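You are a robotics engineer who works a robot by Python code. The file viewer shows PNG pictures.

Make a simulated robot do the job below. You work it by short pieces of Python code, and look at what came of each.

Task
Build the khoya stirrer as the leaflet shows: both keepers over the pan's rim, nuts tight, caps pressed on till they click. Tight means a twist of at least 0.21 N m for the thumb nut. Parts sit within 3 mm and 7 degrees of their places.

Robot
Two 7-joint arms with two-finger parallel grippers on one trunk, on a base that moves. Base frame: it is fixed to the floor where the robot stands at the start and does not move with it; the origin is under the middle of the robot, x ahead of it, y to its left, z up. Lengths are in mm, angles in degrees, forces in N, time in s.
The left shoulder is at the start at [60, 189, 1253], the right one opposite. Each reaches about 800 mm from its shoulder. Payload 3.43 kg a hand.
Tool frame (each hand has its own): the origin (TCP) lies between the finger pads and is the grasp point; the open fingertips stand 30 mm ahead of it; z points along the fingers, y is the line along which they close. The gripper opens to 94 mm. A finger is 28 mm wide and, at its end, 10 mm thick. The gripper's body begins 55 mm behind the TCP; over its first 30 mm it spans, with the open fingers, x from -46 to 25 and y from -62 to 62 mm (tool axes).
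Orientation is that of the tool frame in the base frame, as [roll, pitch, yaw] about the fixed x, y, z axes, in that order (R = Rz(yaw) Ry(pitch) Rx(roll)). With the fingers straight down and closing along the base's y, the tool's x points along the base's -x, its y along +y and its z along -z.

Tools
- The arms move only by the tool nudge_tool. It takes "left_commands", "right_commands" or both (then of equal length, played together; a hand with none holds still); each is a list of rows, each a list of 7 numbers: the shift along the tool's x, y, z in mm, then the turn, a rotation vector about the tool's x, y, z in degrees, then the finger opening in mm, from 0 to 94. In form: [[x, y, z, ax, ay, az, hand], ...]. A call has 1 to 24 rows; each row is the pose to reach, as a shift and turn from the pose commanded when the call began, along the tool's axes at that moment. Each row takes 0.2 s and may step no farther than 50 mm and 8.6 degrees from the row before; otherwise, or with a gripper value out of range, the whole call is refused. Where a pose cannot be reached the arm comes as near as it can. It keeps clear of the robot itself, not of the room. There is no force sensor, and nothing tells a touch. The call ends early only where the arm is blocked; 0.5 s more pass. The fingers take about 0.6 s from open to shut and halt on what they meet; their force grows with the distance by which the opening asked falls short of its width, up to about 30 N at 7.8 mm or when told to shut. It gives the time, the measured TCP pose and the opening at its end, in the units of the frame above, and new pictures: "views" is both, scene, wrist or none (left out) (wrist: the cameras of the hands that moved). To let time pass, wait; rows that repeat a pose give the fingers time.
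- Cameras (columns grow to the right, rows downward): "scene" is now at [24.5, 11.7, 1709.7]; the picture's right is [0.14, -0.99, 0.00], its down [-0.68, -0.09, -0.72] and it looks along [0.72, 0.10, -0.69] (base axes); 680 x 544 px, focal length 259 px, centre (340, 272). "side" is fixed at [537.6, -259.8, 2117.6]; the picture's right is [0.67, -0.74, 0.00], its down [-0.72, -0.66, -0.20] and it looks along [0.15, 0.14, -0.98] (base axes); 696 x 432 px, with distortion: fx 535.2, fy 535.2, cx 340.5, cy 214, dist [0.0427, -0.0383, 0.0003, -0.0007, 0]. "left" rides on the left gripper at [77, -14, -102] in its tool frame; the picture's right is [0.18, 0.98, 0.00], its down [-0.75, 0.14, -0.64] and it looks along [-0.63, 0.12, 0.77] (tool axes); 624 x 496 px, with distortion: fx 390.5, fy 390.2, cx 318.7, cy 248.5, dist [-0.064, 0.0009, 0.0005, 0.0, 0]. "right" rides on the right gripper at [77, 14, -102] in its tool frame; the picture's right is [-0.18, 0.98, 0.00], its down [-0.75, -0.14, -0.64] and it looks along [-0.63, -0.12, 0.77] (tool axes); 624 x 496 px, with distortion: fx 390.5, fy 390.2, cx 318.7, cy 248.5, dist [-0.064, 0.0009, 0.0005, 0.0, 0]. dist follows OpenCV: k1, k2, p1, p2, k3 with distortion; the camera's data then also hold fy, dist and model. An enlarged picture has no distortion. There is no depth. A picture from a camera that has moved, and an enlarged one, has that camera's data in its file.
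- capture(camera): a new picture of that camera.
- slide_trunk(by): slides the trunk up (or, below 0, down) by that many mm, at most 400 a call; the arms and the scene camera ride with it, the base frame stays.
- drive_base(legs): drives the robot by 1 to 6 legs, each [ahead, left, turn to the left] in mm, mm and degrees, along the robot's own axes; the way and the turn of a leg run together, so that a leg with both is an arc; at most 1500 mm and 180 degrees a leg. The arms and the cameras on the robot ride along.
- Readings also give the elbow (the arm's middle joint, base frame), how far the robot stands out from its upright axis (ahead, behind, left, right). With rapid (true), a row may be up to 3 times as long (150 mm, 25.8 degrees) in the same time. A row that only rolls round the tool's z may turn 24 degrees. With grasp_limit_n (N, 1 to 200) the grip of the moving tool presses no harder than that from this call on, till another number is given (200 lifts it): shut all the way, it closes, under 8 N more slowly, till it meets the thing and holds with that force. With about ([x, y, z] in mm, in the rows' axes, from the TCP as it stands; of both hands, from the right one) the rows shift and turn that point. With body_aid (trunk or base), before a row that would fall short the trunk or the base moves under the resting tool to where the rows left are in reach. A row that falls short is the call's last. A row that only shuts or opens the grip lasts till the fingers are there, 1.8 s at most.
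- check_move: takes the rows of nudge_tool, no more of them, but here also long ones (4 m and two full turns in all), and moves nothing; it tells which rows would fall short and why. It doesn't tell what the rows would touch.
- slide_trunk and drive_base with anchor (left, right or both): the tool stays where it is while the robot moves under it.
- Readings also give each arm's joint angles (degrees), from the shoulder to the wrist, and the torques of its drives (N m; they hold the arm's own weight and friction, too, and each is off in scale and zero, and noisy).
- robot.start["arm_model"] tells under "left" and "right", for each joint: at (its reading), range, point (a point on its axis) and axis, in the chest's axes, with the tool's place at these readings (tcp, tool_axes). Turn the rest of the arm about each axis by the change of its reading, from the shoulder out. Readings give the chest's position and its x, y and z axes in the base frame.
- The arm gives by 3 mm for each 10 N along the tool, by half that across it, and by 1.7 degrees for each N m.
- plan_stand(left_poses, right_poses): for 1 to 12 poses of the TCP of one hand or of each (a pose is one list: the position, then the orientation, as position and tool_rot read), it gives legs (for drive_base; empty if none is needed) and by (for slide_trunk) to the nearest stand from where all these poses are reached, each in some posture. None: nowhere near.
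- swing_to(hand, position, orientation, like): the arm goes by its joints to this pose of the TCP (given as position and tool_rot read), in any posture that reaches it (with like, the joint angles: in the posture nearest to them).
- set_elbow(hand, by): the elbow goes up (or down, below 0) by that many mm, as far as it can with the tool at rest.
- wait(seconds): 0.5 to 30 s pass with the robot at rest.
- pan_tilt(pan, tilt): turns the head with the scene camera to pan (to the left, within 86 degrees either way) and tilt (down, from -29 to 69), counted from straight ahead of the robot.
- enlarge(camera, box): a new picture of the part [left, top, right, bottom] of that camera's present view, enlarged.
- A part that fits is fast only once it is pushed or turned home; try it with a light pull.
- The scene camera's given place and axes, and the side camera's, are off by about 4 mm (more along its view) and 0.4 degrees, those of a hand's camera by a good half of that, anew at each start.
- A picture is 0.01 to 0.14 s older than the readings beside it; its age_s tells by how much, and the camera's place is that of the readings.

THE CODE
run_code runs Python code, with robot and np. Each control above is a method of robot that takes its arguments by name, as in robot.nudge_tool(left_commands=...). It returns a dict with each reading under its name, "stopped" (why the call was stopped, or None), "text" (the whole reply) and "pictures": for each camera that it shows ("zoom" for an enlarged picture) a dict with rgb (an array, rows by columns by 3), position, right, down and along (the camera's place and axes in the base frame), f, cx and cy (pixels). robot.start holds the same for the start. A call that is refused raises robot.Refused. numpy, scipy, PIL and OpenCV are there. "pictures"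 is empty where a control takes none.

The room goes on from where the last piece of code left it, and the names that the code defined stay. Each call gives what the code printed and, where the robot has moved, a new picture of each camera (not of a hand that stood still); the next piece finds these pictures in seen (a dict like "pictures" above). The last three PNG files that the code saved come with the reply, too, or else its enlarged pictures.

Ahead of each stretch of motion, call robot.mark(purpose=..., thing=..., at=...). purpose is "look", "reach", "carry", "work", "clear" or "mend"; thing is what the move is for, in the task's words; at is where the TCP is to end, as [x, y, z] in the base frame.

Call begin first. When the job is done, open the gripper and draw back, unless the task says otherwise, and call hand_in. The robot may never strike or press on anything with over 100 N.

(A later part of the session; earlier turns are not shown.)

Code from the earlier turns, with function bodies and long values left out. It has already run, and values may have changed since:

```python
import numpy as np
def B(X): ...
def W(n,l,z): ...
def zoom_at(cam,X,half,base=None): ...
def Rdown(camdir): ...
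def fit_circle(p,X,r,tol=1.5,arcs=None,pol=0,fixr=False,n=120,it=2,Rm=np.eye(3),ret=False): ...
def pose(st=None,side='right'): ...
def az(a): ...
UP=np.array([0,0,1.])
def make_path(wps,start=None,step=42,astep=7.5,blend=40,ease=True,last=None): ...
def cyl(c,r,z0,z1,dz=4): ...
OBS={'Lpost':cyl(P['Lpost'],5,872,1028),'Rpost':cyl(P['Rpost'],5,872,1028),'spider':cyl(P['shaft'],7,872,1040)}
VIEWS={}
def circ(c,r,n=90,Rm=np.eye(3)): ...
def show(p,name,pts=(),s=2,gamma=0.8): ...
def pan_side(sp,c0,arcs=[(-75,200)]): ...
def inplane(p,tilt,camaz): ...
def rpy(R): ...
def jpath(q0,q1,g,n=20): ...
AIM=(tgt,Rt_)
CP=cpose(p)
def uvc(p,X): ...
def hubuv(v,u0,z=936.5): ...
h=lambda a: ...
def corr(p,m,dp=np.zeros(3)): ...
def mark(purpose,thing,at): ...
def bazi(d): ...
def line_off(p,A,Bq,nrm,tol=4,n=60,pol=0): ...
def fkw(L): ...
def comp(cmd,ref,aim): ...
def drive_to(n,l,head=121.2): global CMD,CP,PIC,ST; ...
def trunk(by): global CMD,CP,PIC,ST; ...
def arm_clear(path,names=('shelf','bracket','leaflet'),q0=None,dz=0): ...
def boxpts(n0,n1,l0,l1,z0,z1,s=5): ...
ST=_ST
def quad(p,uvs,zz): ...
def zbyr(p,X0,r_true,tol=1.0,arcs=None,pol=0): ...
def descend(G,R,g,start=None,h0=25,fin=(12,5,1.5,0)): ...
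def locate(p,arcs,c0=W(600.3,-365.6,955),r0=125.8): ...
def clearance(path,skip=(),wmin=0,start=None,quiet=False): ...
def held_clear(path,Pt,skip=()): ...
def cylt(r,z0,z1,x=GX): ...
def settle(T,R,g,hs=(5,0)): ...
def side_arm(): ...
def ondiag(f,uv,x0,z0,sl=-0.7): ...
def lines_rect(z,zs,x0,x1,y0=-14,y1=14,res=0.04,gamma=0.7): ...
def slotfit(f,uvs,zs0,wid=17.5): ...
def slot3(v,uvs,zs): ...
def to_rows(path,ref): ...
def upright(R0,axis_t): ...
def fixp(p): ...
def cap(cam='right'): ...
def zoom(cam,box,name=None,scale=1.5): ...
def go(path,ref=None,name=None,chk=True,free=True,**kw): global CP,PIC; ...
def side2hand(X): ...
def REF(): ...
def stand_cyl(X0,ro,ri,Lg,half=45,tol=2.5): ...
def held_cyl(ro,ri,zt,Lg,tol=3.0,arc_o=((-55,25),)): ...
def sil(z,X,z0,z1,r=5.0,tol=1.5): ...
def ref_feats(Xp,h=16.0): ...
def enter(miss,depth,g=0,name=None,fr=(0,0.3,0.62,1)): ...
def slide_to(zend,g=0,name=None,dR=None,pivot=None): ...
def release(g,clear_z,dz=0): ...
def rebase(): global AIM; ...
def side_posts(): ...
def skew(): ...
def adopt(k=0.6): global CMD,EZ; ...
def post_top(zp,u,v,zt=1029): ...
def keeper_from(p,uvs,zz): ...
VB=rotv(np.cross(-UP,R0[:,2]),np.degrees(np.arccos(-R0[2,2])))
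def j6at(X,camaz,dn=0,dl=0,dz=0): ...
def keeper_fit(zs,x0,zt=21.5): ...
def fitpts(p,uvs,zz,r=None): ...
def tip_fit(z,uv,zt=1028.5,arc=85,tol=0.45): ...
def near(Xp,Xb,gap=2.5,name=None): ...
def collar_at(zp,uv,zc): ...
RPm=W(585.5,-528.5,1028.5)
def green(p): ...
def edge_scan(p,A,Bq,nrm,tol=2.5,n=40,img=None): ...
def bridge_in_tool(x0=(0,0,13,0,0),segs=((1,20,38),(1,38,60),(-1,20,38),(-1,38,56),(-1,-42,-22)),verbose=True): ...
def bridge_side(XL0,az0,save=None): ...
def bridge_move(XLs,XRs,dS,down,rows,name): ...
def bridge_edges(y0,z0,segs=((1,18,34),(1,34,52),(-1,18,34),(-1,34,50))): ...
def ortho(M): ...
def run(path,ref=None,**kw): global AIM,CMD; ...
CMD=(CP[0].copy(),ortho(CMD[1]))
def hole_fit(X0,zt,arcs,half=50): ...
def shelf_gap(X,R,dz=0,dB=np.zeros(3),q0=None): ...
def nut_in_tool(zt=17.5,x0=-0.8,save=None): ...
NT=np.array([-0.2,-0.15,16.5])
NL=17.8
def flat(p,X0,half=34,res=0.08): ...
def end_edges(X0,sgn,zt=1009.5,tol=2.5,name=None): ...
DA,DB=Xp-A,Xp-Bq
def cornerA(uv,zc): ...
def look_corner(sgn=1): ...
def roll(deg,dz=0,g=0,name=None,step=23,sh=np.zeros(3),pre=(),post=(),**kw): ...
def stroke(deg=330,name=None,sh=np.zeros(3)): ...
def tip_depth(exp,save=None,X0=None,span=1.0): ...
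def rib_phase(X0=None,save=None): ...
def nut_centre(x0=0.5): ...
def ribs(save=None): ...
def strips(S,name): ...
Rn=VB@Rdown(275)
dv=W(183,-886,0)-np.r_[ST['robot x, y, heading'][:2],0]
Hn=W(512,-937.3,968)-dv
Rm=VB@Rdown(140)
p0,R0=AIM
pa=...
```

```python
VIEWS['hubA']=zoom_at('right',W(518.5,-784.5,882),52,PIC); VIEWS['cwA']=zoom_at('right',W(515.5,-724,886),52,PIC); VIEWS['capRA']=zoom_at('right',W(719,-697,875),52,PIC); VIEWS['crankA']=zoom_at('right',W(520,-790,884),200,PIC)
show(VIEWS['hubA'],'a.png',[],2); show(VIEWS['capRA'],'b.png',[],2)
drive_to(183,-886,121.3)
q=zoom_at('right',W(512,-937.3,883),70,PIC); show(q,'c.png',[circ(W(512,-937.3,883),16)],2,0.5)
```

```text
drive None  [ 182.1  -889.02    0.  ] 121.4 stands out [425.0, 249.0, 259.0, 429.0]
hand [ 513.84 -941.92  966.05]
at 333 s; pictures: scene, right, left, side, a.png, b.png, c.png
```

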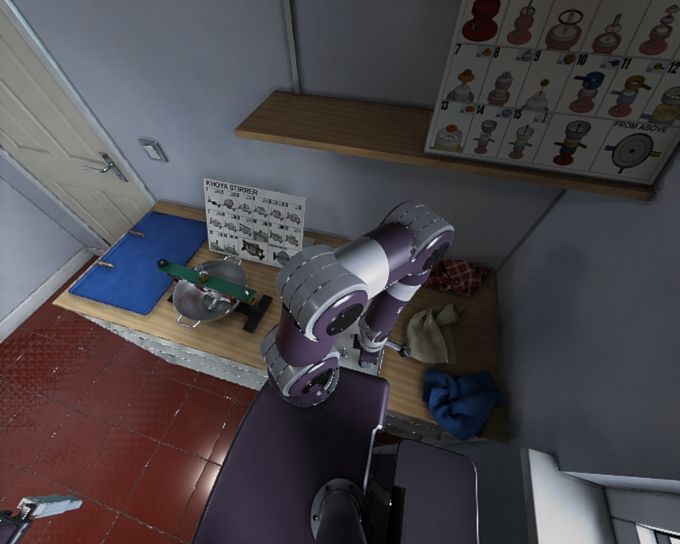

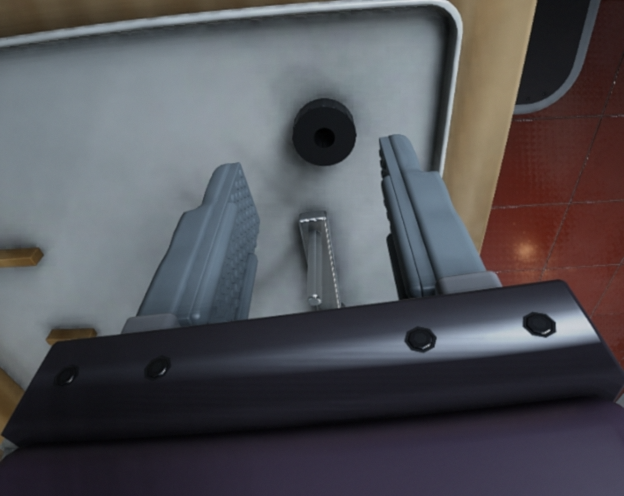

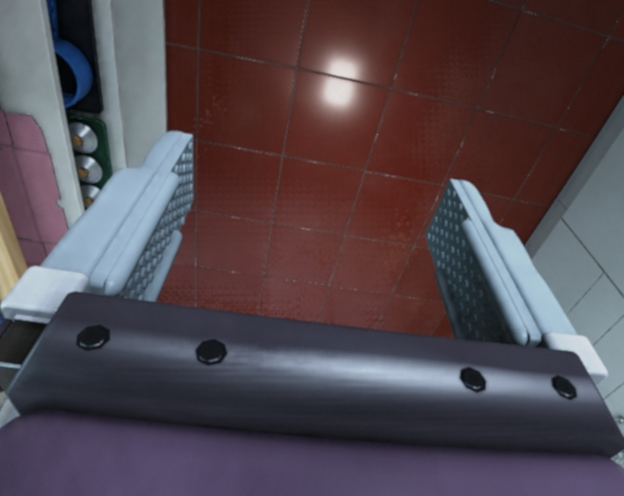

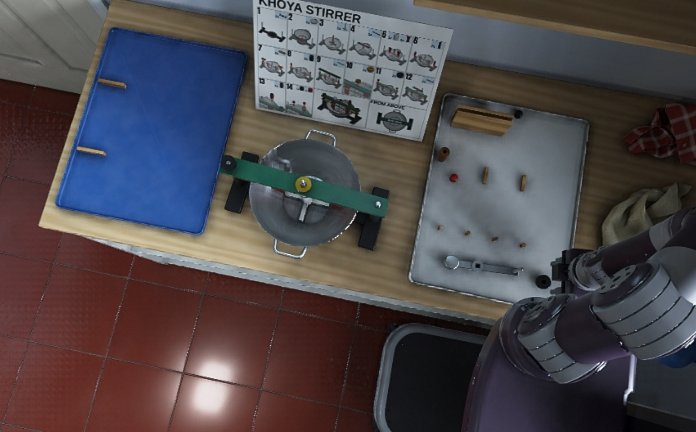

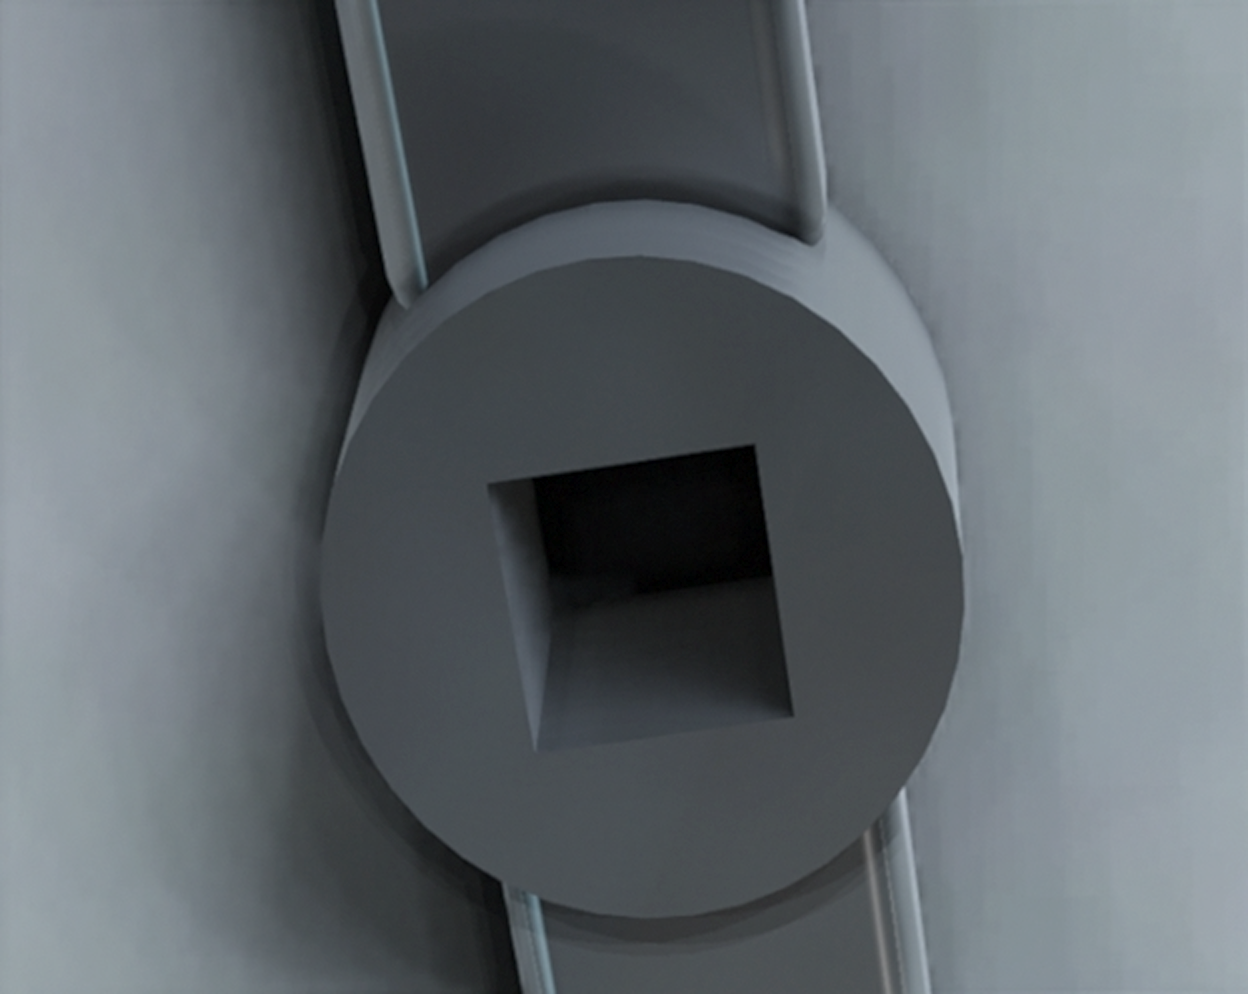

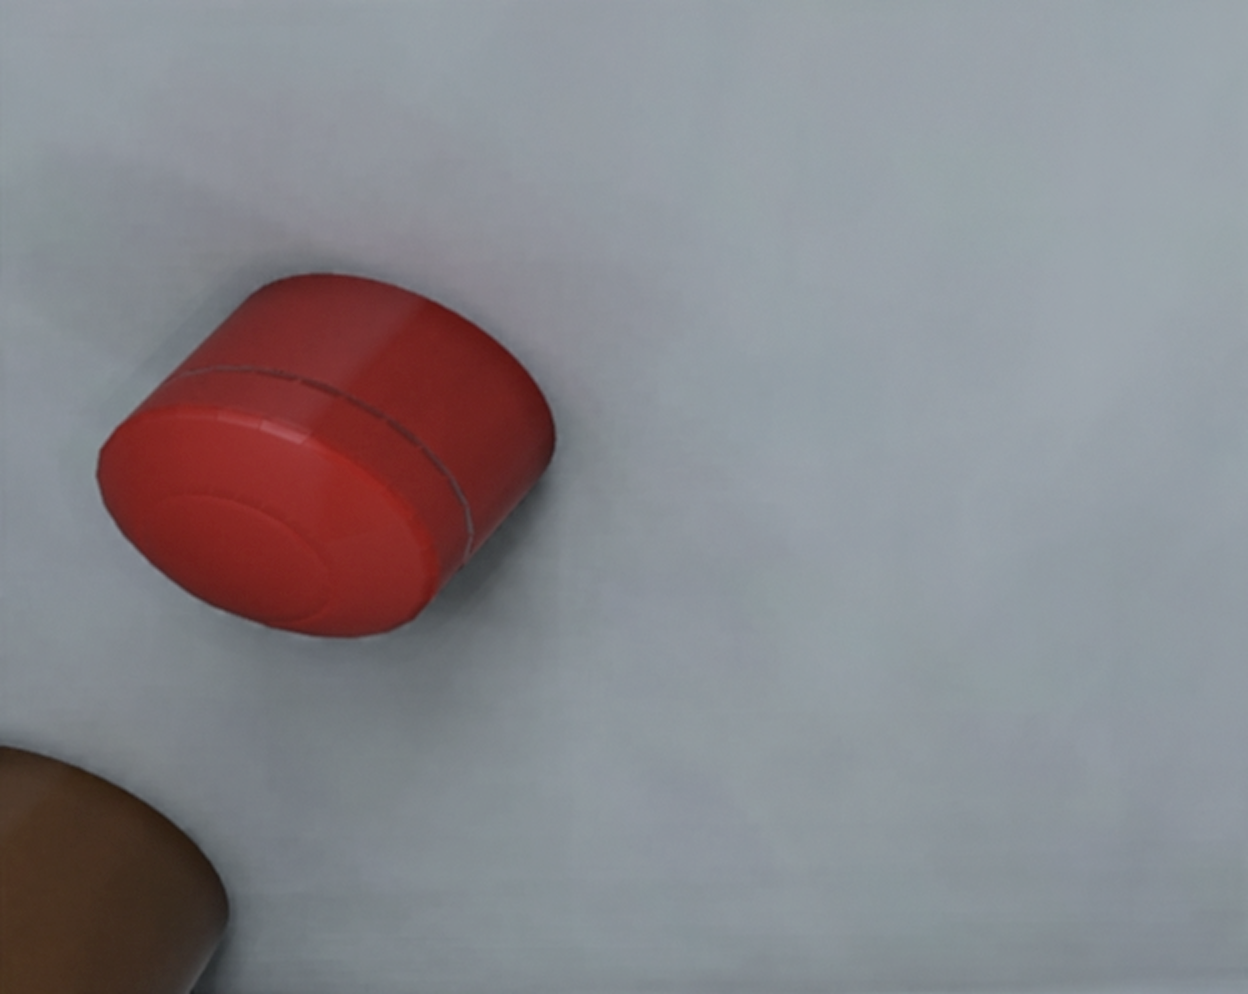

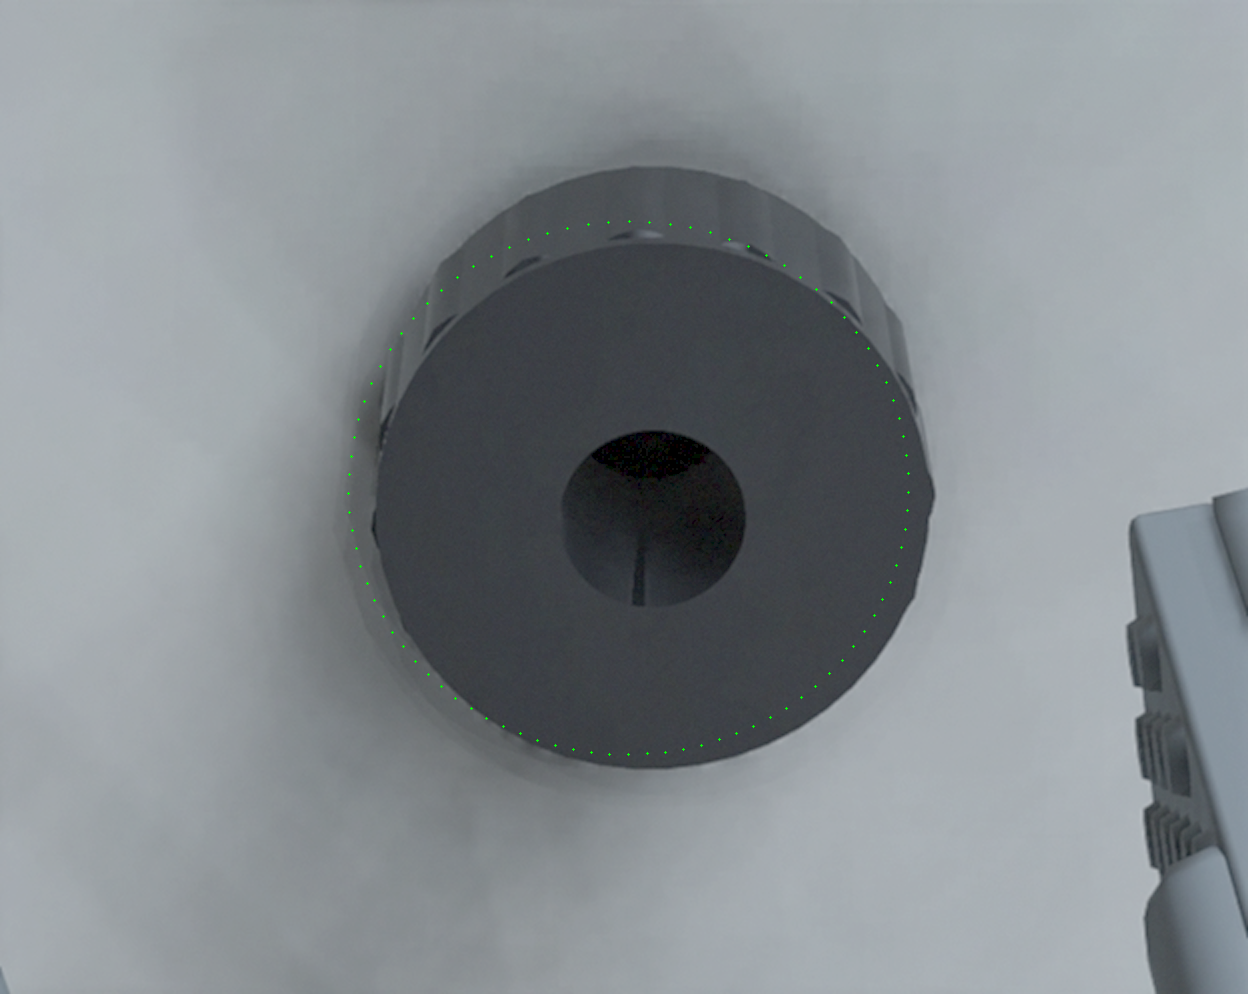

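```python
Xo,ro,e=fit_circle(q,W(510.5,-936.5,883),15.9,1.5,arcs=[(20,160)],it=3); print(B(Xo),ro,e)
Xi,ri,e=fit_circle(q,W(510.5,-936.5,883),5.35,1.2,it=3,pol=0); print(B(Xi),ri,e)
o=q['position']; print(B(o+(Xo-o)*16/ro),B(o+(Xi-o)*5.36/ri)); print(NT,NL,B(RPm),B(CP[0]),B(pose()[0]),B(CMD[0]))
show(q,'a.png',[circ(Xo,ro),circ(Xi,ri)],2,0.5)
```

```text
[ 510.77 -936.11  883.  ] 15.905827363709536 0.010695505151205431
[ 510.73 -936.07  883.  ] 5.3411799334862415 0.011926139643776423
[ 510.8  -935.62  881.91] [ 510.75 -935.78  882.35]
[-0.2  -0.15 16.5 ] 17.8 [ 585.5 -528.5 1028.5] [ 513.84 -941.92  966.05] [ 513.86 -941.58  965.9 ] [ 513.8  -941.58  965.16]
at 333 s; pictures: a.png
```

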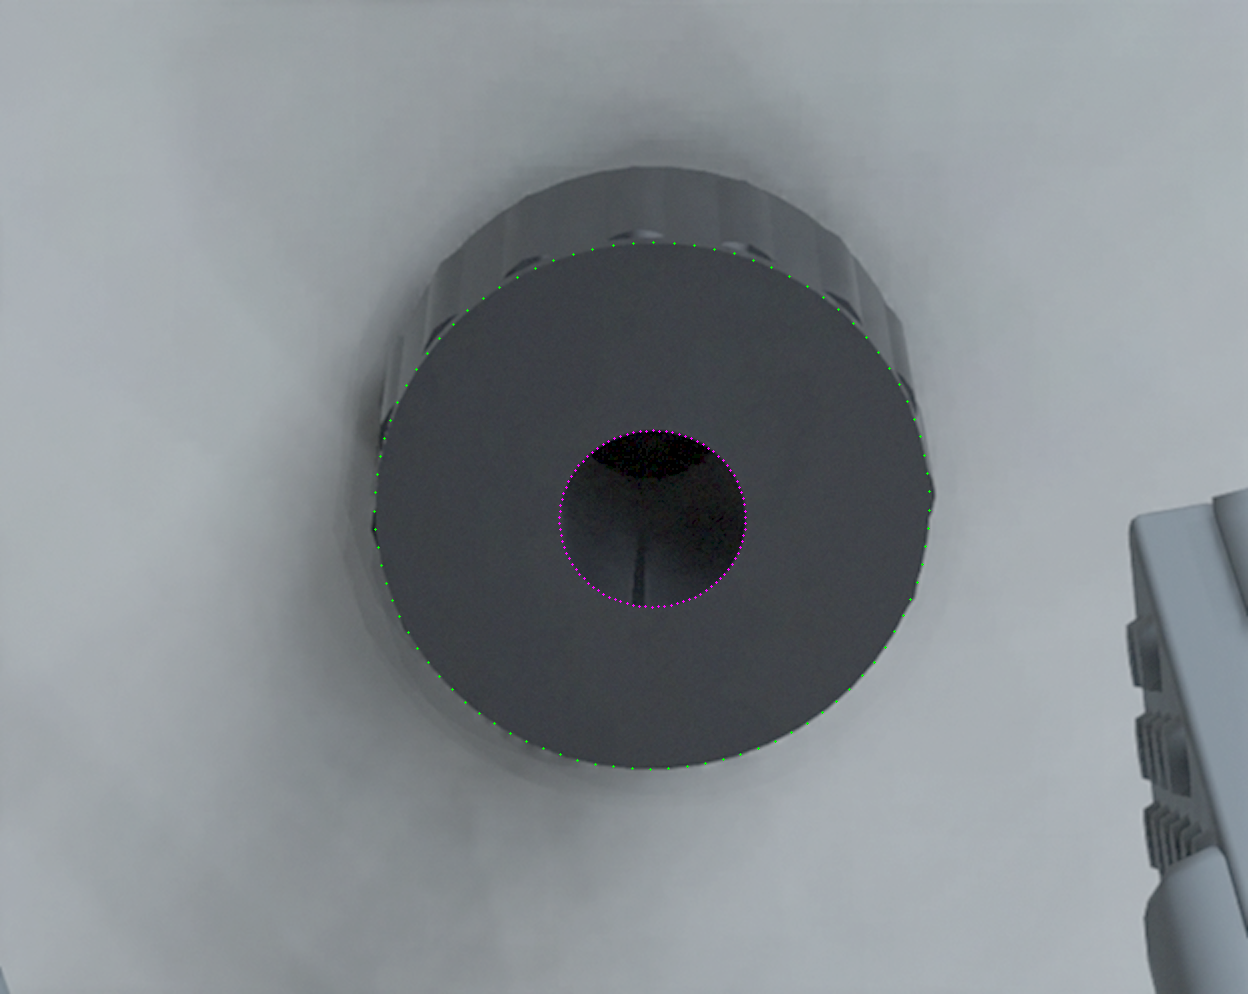

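```python
G=W(510.8,-935.8,882.2+17.0); Rg=CMD[1].copy(); Rg=VB@Rdown(276)
pk=descend(G,Rg,48)+[(G,Rg,0),(G,Rg,0)]
del OBS['nut1']
Rp=VB@Rdown(40); Hp=np.r_[RPm[:2],1028.5+7+NL+17]
ca_=make_path([(G+UP*55,VB@Rdown(282),0),(W(530,-850,1030),VB@Rdown(312),0),(W(560,-680,1095),VB@Rdown(358),0),(Hp+UP*32,Rp,0)],start=(G,Rg,0),astep=8.3,step=42,ease=True)
ca_+=[(Hp+UP*d,Rp,0) for d in (18,7,2,0)]
print(len(pk),len(ca_)); clearance(pk); clearance(ca_,wmin=32,start=(G,Rg,32)); held_clear(ca_,cylt(16,17,35,0)); arm_clear(pk+ca_)
print([B(p).round() for p,R,g in ca_][-9:])
```

```text
8 21
hand {}
hand {'Rpost': (15.0, 'f1', 20), 'crank': (24.1, 'f2', 2)}
held {'Rpost': (11.5, 20), 'bridge': (25.7, 20), 'crank': (24.6, 2)}
arm {'shelf': (171, 11), 'bracket': (222, 22), 'leaflet': (298, 28)} ik err 0.0 q end [  35.   27.   28.  100.   -0.   26. -165.] j6 -22.0 30.0 j7 -165.0 -133.0
[array([ 570., -621., 1098.]), array([ 575., -591., 1099.]), array([ 580., -562., 1101.]), array([ 584., -540., 1102.]), array([ 585., -528., 1102.]), array([ 586., -528., 1088.]), array([ 586., -528., 1077.]), array([ 586., -528., 1072.]), array([ 586., -528., 1070.])]
at 333 s; pictures: none, as the robot has not moved
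```

```python
ca_=make_path([(G+UP*55,VB@Rdown(282),0),(W(530,-850,1030),VB@Rdown(312),0),(W(560,-680,1100),VB@Rdown(358),0),(Hp+UP*50,Rp,0),(Hp,Rp,0)],start=(G,Rg,0),astep=8.3,step=42,blend=28)
print(len(ca_),[B(p).round() for p,R,g in ca_][-5:]); held_clear(ca_,cylt(16,17,35,0))
mark('reach','thumb nut',G); run(pk,ref=REF(),views='none',quiet=True); print(ST['right_grip_width'],B(pose()[0]))
assert 27<ST['right_grip_width']<33
mark('carry','thumb nut',Hp-UP*20); go(ca_,ref=AIM,name='nutRhover')
a,b=nut_in_tool(17,0,'a.png')
z=zoom_at('right',RPm,90,PIC); show(z,'b.png',[circ(RPm,3.95)],2,0.6)
```

```text
18 [array([ 574., -594., 1111.]), array([ 579., -565., 1115.]), array([ 584., -536., 1115.]), array([ 585., -528., 1087.]), array([ 585., -528., 1070.])]
held {'Rpost': (11.5, 17), 'bridge': (25.7, 17), 'crank': (25.1, 2)}
30.3 [ 511.63 -933.68  900.2 ]
t 339.7 at [ 584.89 -528.45 1070.84] off aim [-0.61  0.05  0.54] e [-0.56 -0.28  2.34] tcp-cmd [-1.63  0.16  0.78] rot [-0.23  0.18 -0.18] w 30.3 
 q [35.7, 24.9, 30.2, 99.5, -0.7, 25.3, -165.0] tq [-0.02, -10.29, -8.74, -4.5, -0.13, 0.03, -0.02]
nut by bore [ 1.91  0.03 15.51] 5.398 0.011 by rim [ 1.89  0.02 15.54] 16.2 0.021 conc [0.2  0.08 0.  ]
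at 340 s; pictures: scene, right, side, a.png, b.png
```

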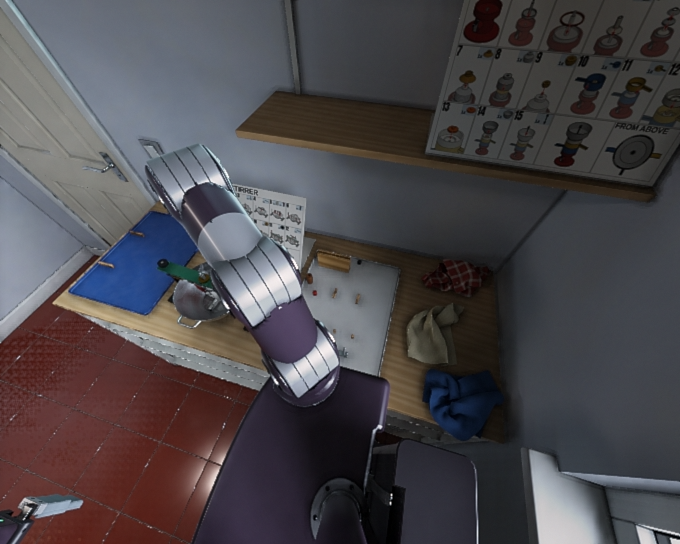

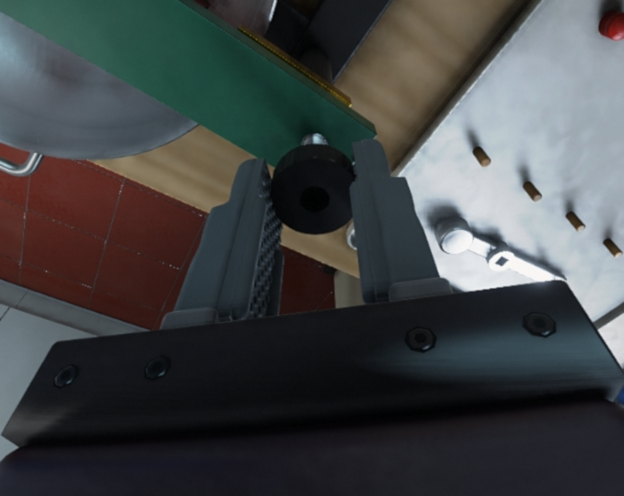

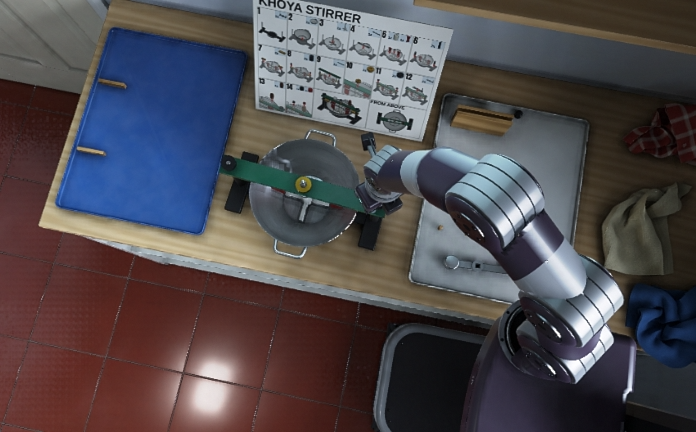

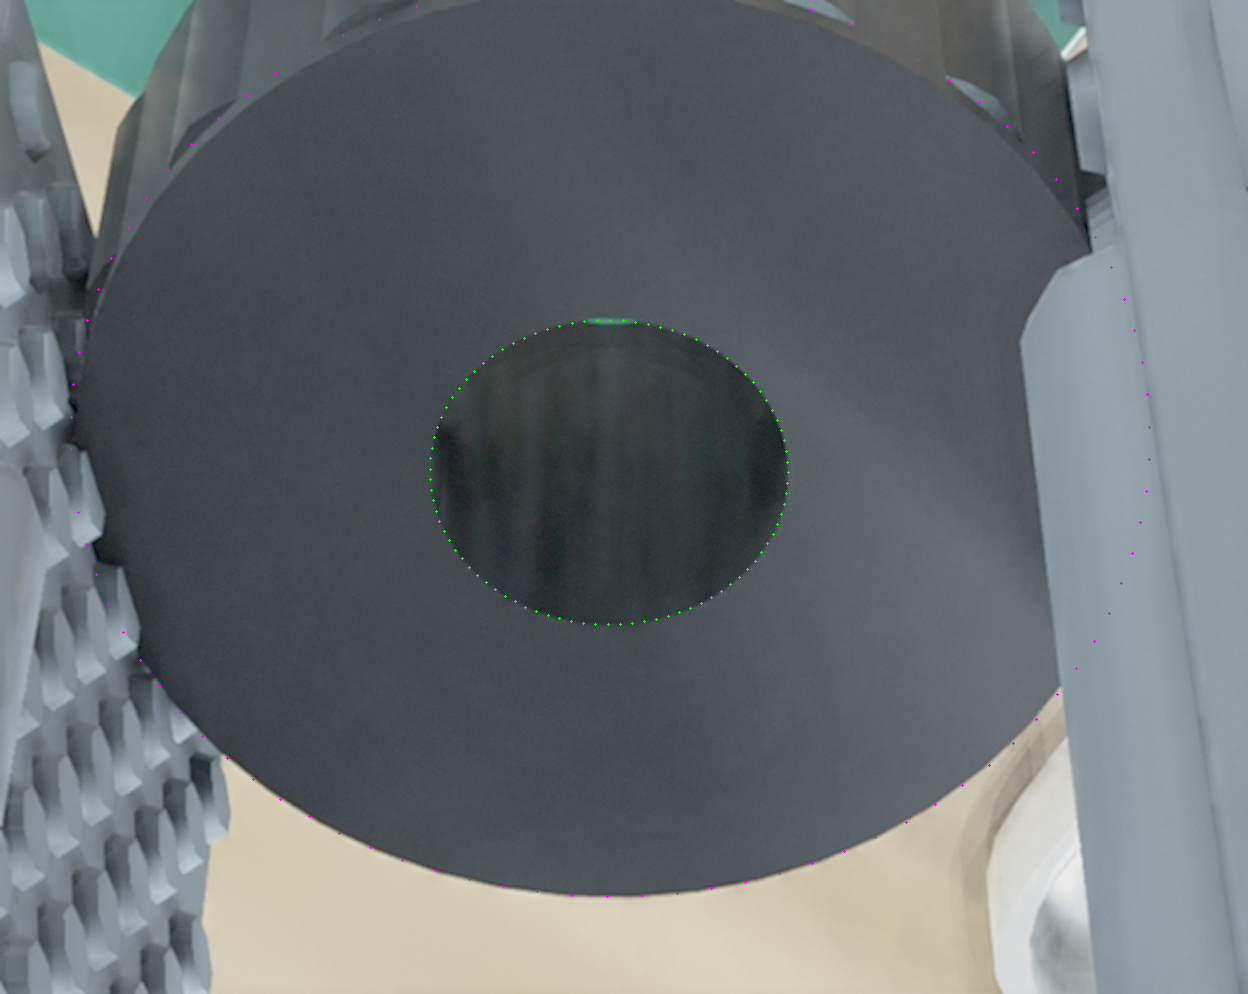

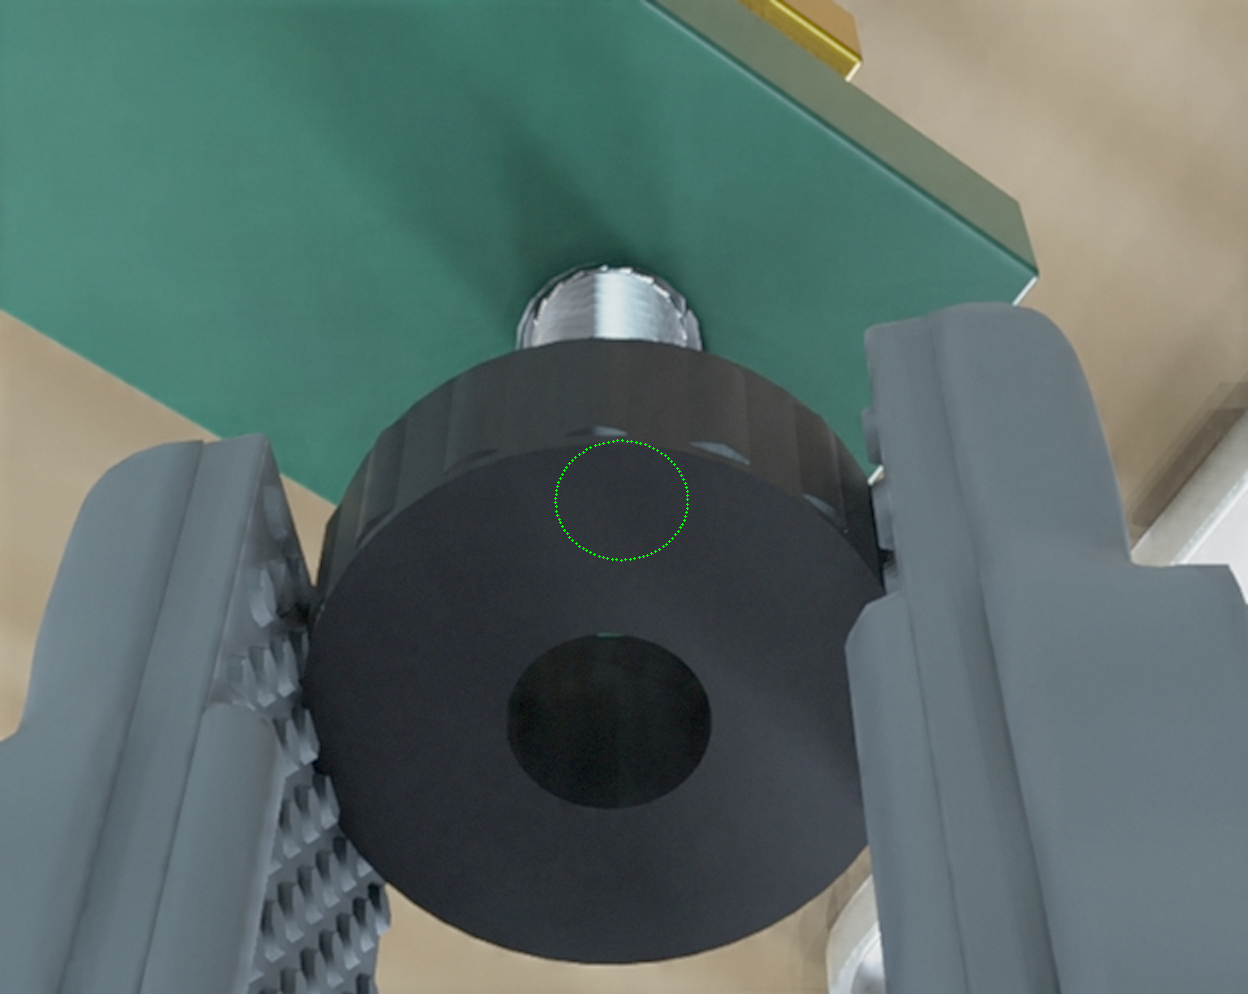

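```python
z2=zoom_at('right',np.r_[RPm[:2],1010],30,PIC); show(z2,'a.png',[circ(np.r_[RPm[:2],1009.5],5.4)],2,0.8)
z3=zoom_at('right',np.r_[RPm[:2],1010],190,PIC); show(z3,'b.png',[],2,0.8)
```

```text
at 340 s; pictures: a.png, b.png
```

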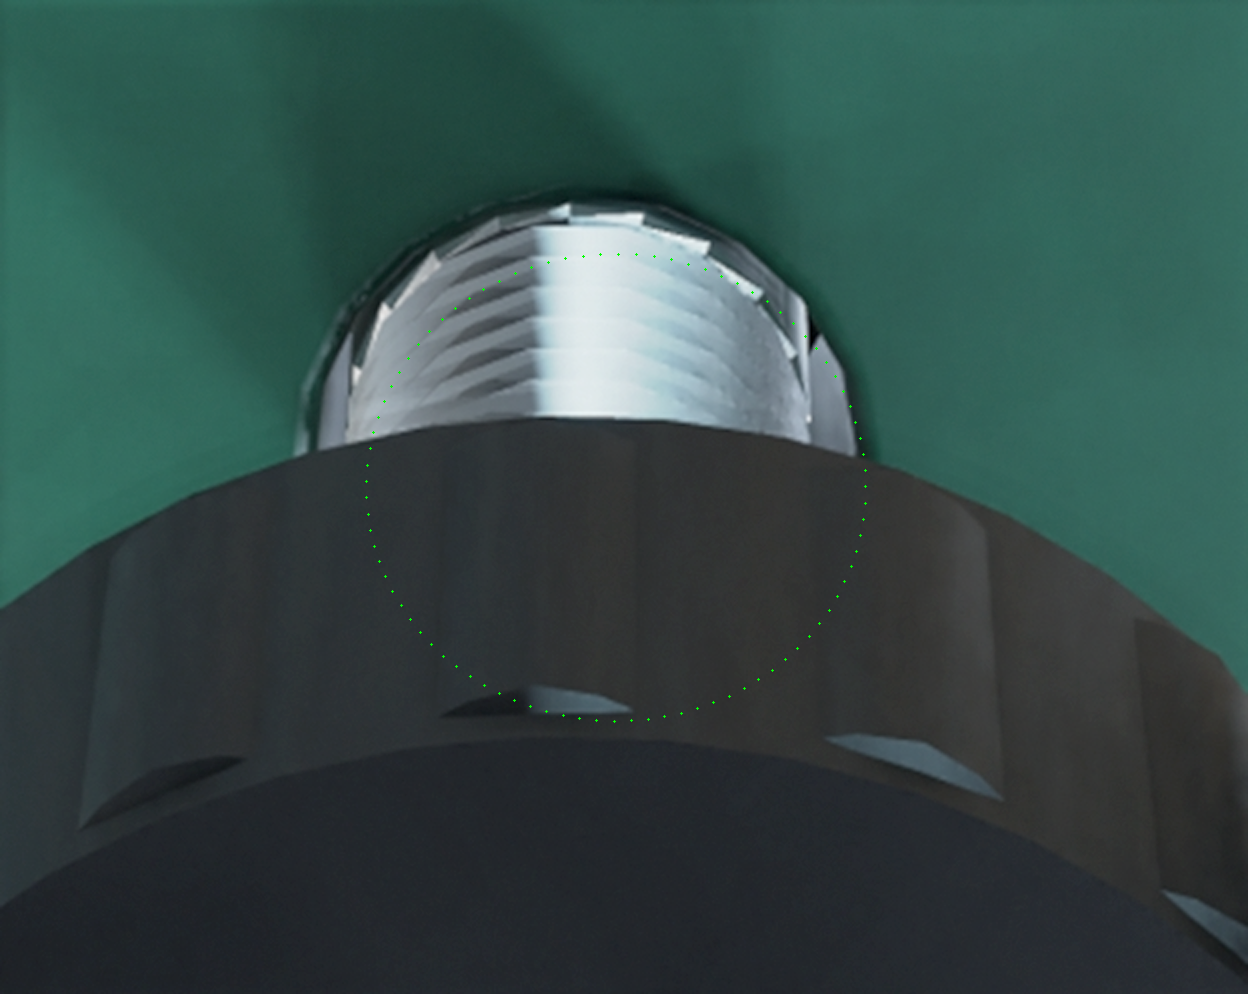

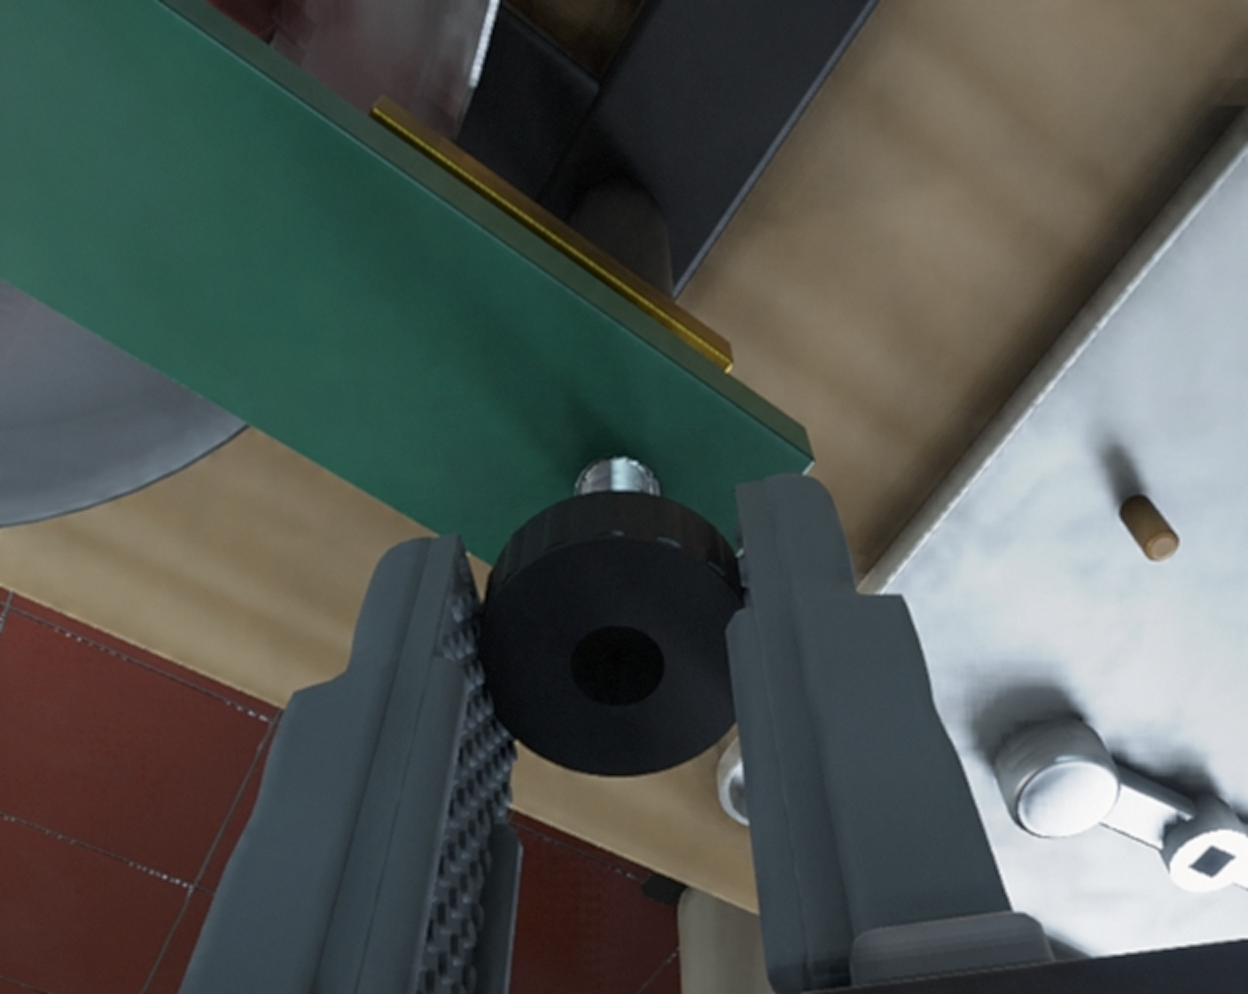

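```python
ax=az(85.65); nr=az(85.65-90); C=np.r_[RPm[:2],1009.5]
o1=line_off(z3,C+nr*20+ax*0,C+nr*20+ax*80,nr,tol=1.6); o2=line_off(z3,C-nr*20+ax*22,C-nr*20+ax*75,nr,tol=2.5); print(o1,o2,'width',40+o1[0]-o2[0])
hole=[(296,450),(303,385),(340,305),(440,222),(565,187),(660,195)]
col=[(570,222),(643,226),(708,255),(758,301),(795,358),(500,232),(440,265),(392,315),(360,378)]
for nm,u,zz in (('hole',hole,1009.5),('collar',col,1012.5)):
    print(nm,fitpts(z2,[h(x) for x in u],zz,None))
show(z3,'a.png',[np.array([C+nr*(20+o1[0])+ax*t for t in range(-20,80,3)]),np.array([C+nr*(-20+o2[0])+ax*t for t in range(-20,80,3)])],2)
```

```text
(np.float64(0.32849101330025576), np.float64(0.8721227392634637), 0.012112500890703065) (np.float64(0.9753066533440993), np.float64(0.44463716550902377), 0.023208543346687205) width 39.35318435995616
hole (array([ 771.5 , -140.34, 1009.5 ]), np.float64(3.1092785889714456), 0.023892837370322884)
collar (array([ 772.38, -139.  , 1012.5 ]), np.float64(2.3923588586404296), 0.02670854295977776)
at 340 s; pictures: a.png
```

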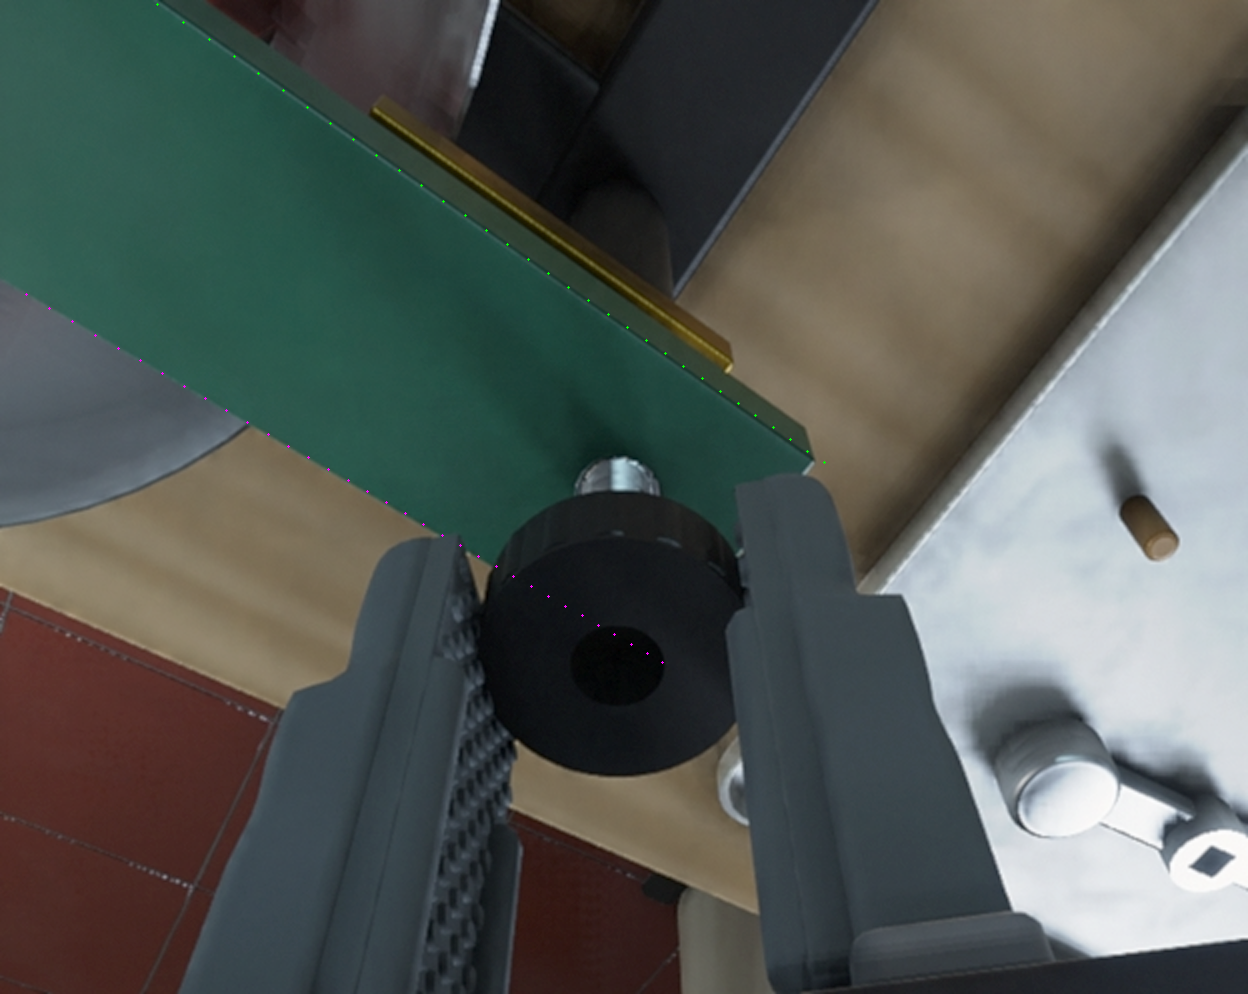

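```python
NT=np.array([1.3,0.0,16.5]); c,R=CP; Xb=c+R@(NT+[0,0,NL]); print('nut bottom',B(Xb))
for nm,u,zz,r in (('hole',hole,1009.5,None),('hole',hole,1009.5,6.0),('collar',col,1012.5,None),('collar',col,1012.5,5.0)):
    X_,r_,e_=fitpts(z2,u,zz,r); print(nm,B(X_),round(r_,2),round(e_,3),'miss tool',(R.T@(X_-Xb)).round(2))
s,o,sl,wd,e2=sil(z2,fitpts(z2,col,1012.5,5.0)[0],1012.5,1013.5,r=5.0,tol=0.35); print(o,wd,e2)
# bridge near face: top bevel line and bottom silhouette give the scale too
print('DA',B(DA))
```

```text
nut bottom [ 586.08 -527.65 1036.54]
hole [ 585.75 -527.52 1009.5 ] 6.21 0.044 miss tool [-0.27 -0.44 27.04]
hole [ 585.85 -527.29 1009.5 ] 6.0 0.079 miss tool [-0.04 -0.55 27.04]
collar [ 587.42 -526.59 1012.5 ] 4.83 0.049 miss tool [ 1.63 -0.06 24.05]
collar [ 587.24 -526.7  1012.5 ] 5.0 0.087 miss tool [ 1.42 -0.09 24.05]
0.00938442598452285 10.094578772218748 0.2073442492681949
DA [-19.7  -16.61  19.  ]
at 340 s; pictures: none, as the robot has not moved
```

```python
miss=R@np.array([0.0,-0.35,0]); 
zc=zoom_at('right',np.r_[RPm[:2],1009.5]+nr*20-ax*18,40,PIC); show(zc,'b.png',[],2,0.8); VIEWS['cornR0']=zc; XpR=np.r_[(Xb+miss)[:2],1028.5]
lag,dt=enter(miss,12.5,0,'nutRin')
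Xo,q=nut_centre(1.3); print((CP[1].T@(Xo-CP[0])).round(2))
z=zoom_at('right',CP[0]+CP[1]@(NT+[0,0,10]),90,PIC); show(z,'a.png',[],2,0.6)
```

```text
t 340.7 at [ 583.23 -527.18 1062.24] off aim [-1.44  1.    3.9 ] e [-2.    0.72  5.32] tcp-cmd [-1.42  0.25  4.88] rot [-0.27  0.27 -0.17] w 30.3 
 q [35.4, 26.5, 30.6, 98.5, -0.9, 24.1, -164.6] tq [-0.38, -8.54, -5.93, -1.89, 0.04, 0.03, -0.07]
lag 4.8 dtq [1.75 2.81 2.61]
[ 1.77  0.04 16.1 ]
at 341 s; pictures: scene, right, side, b.png, a.png
```

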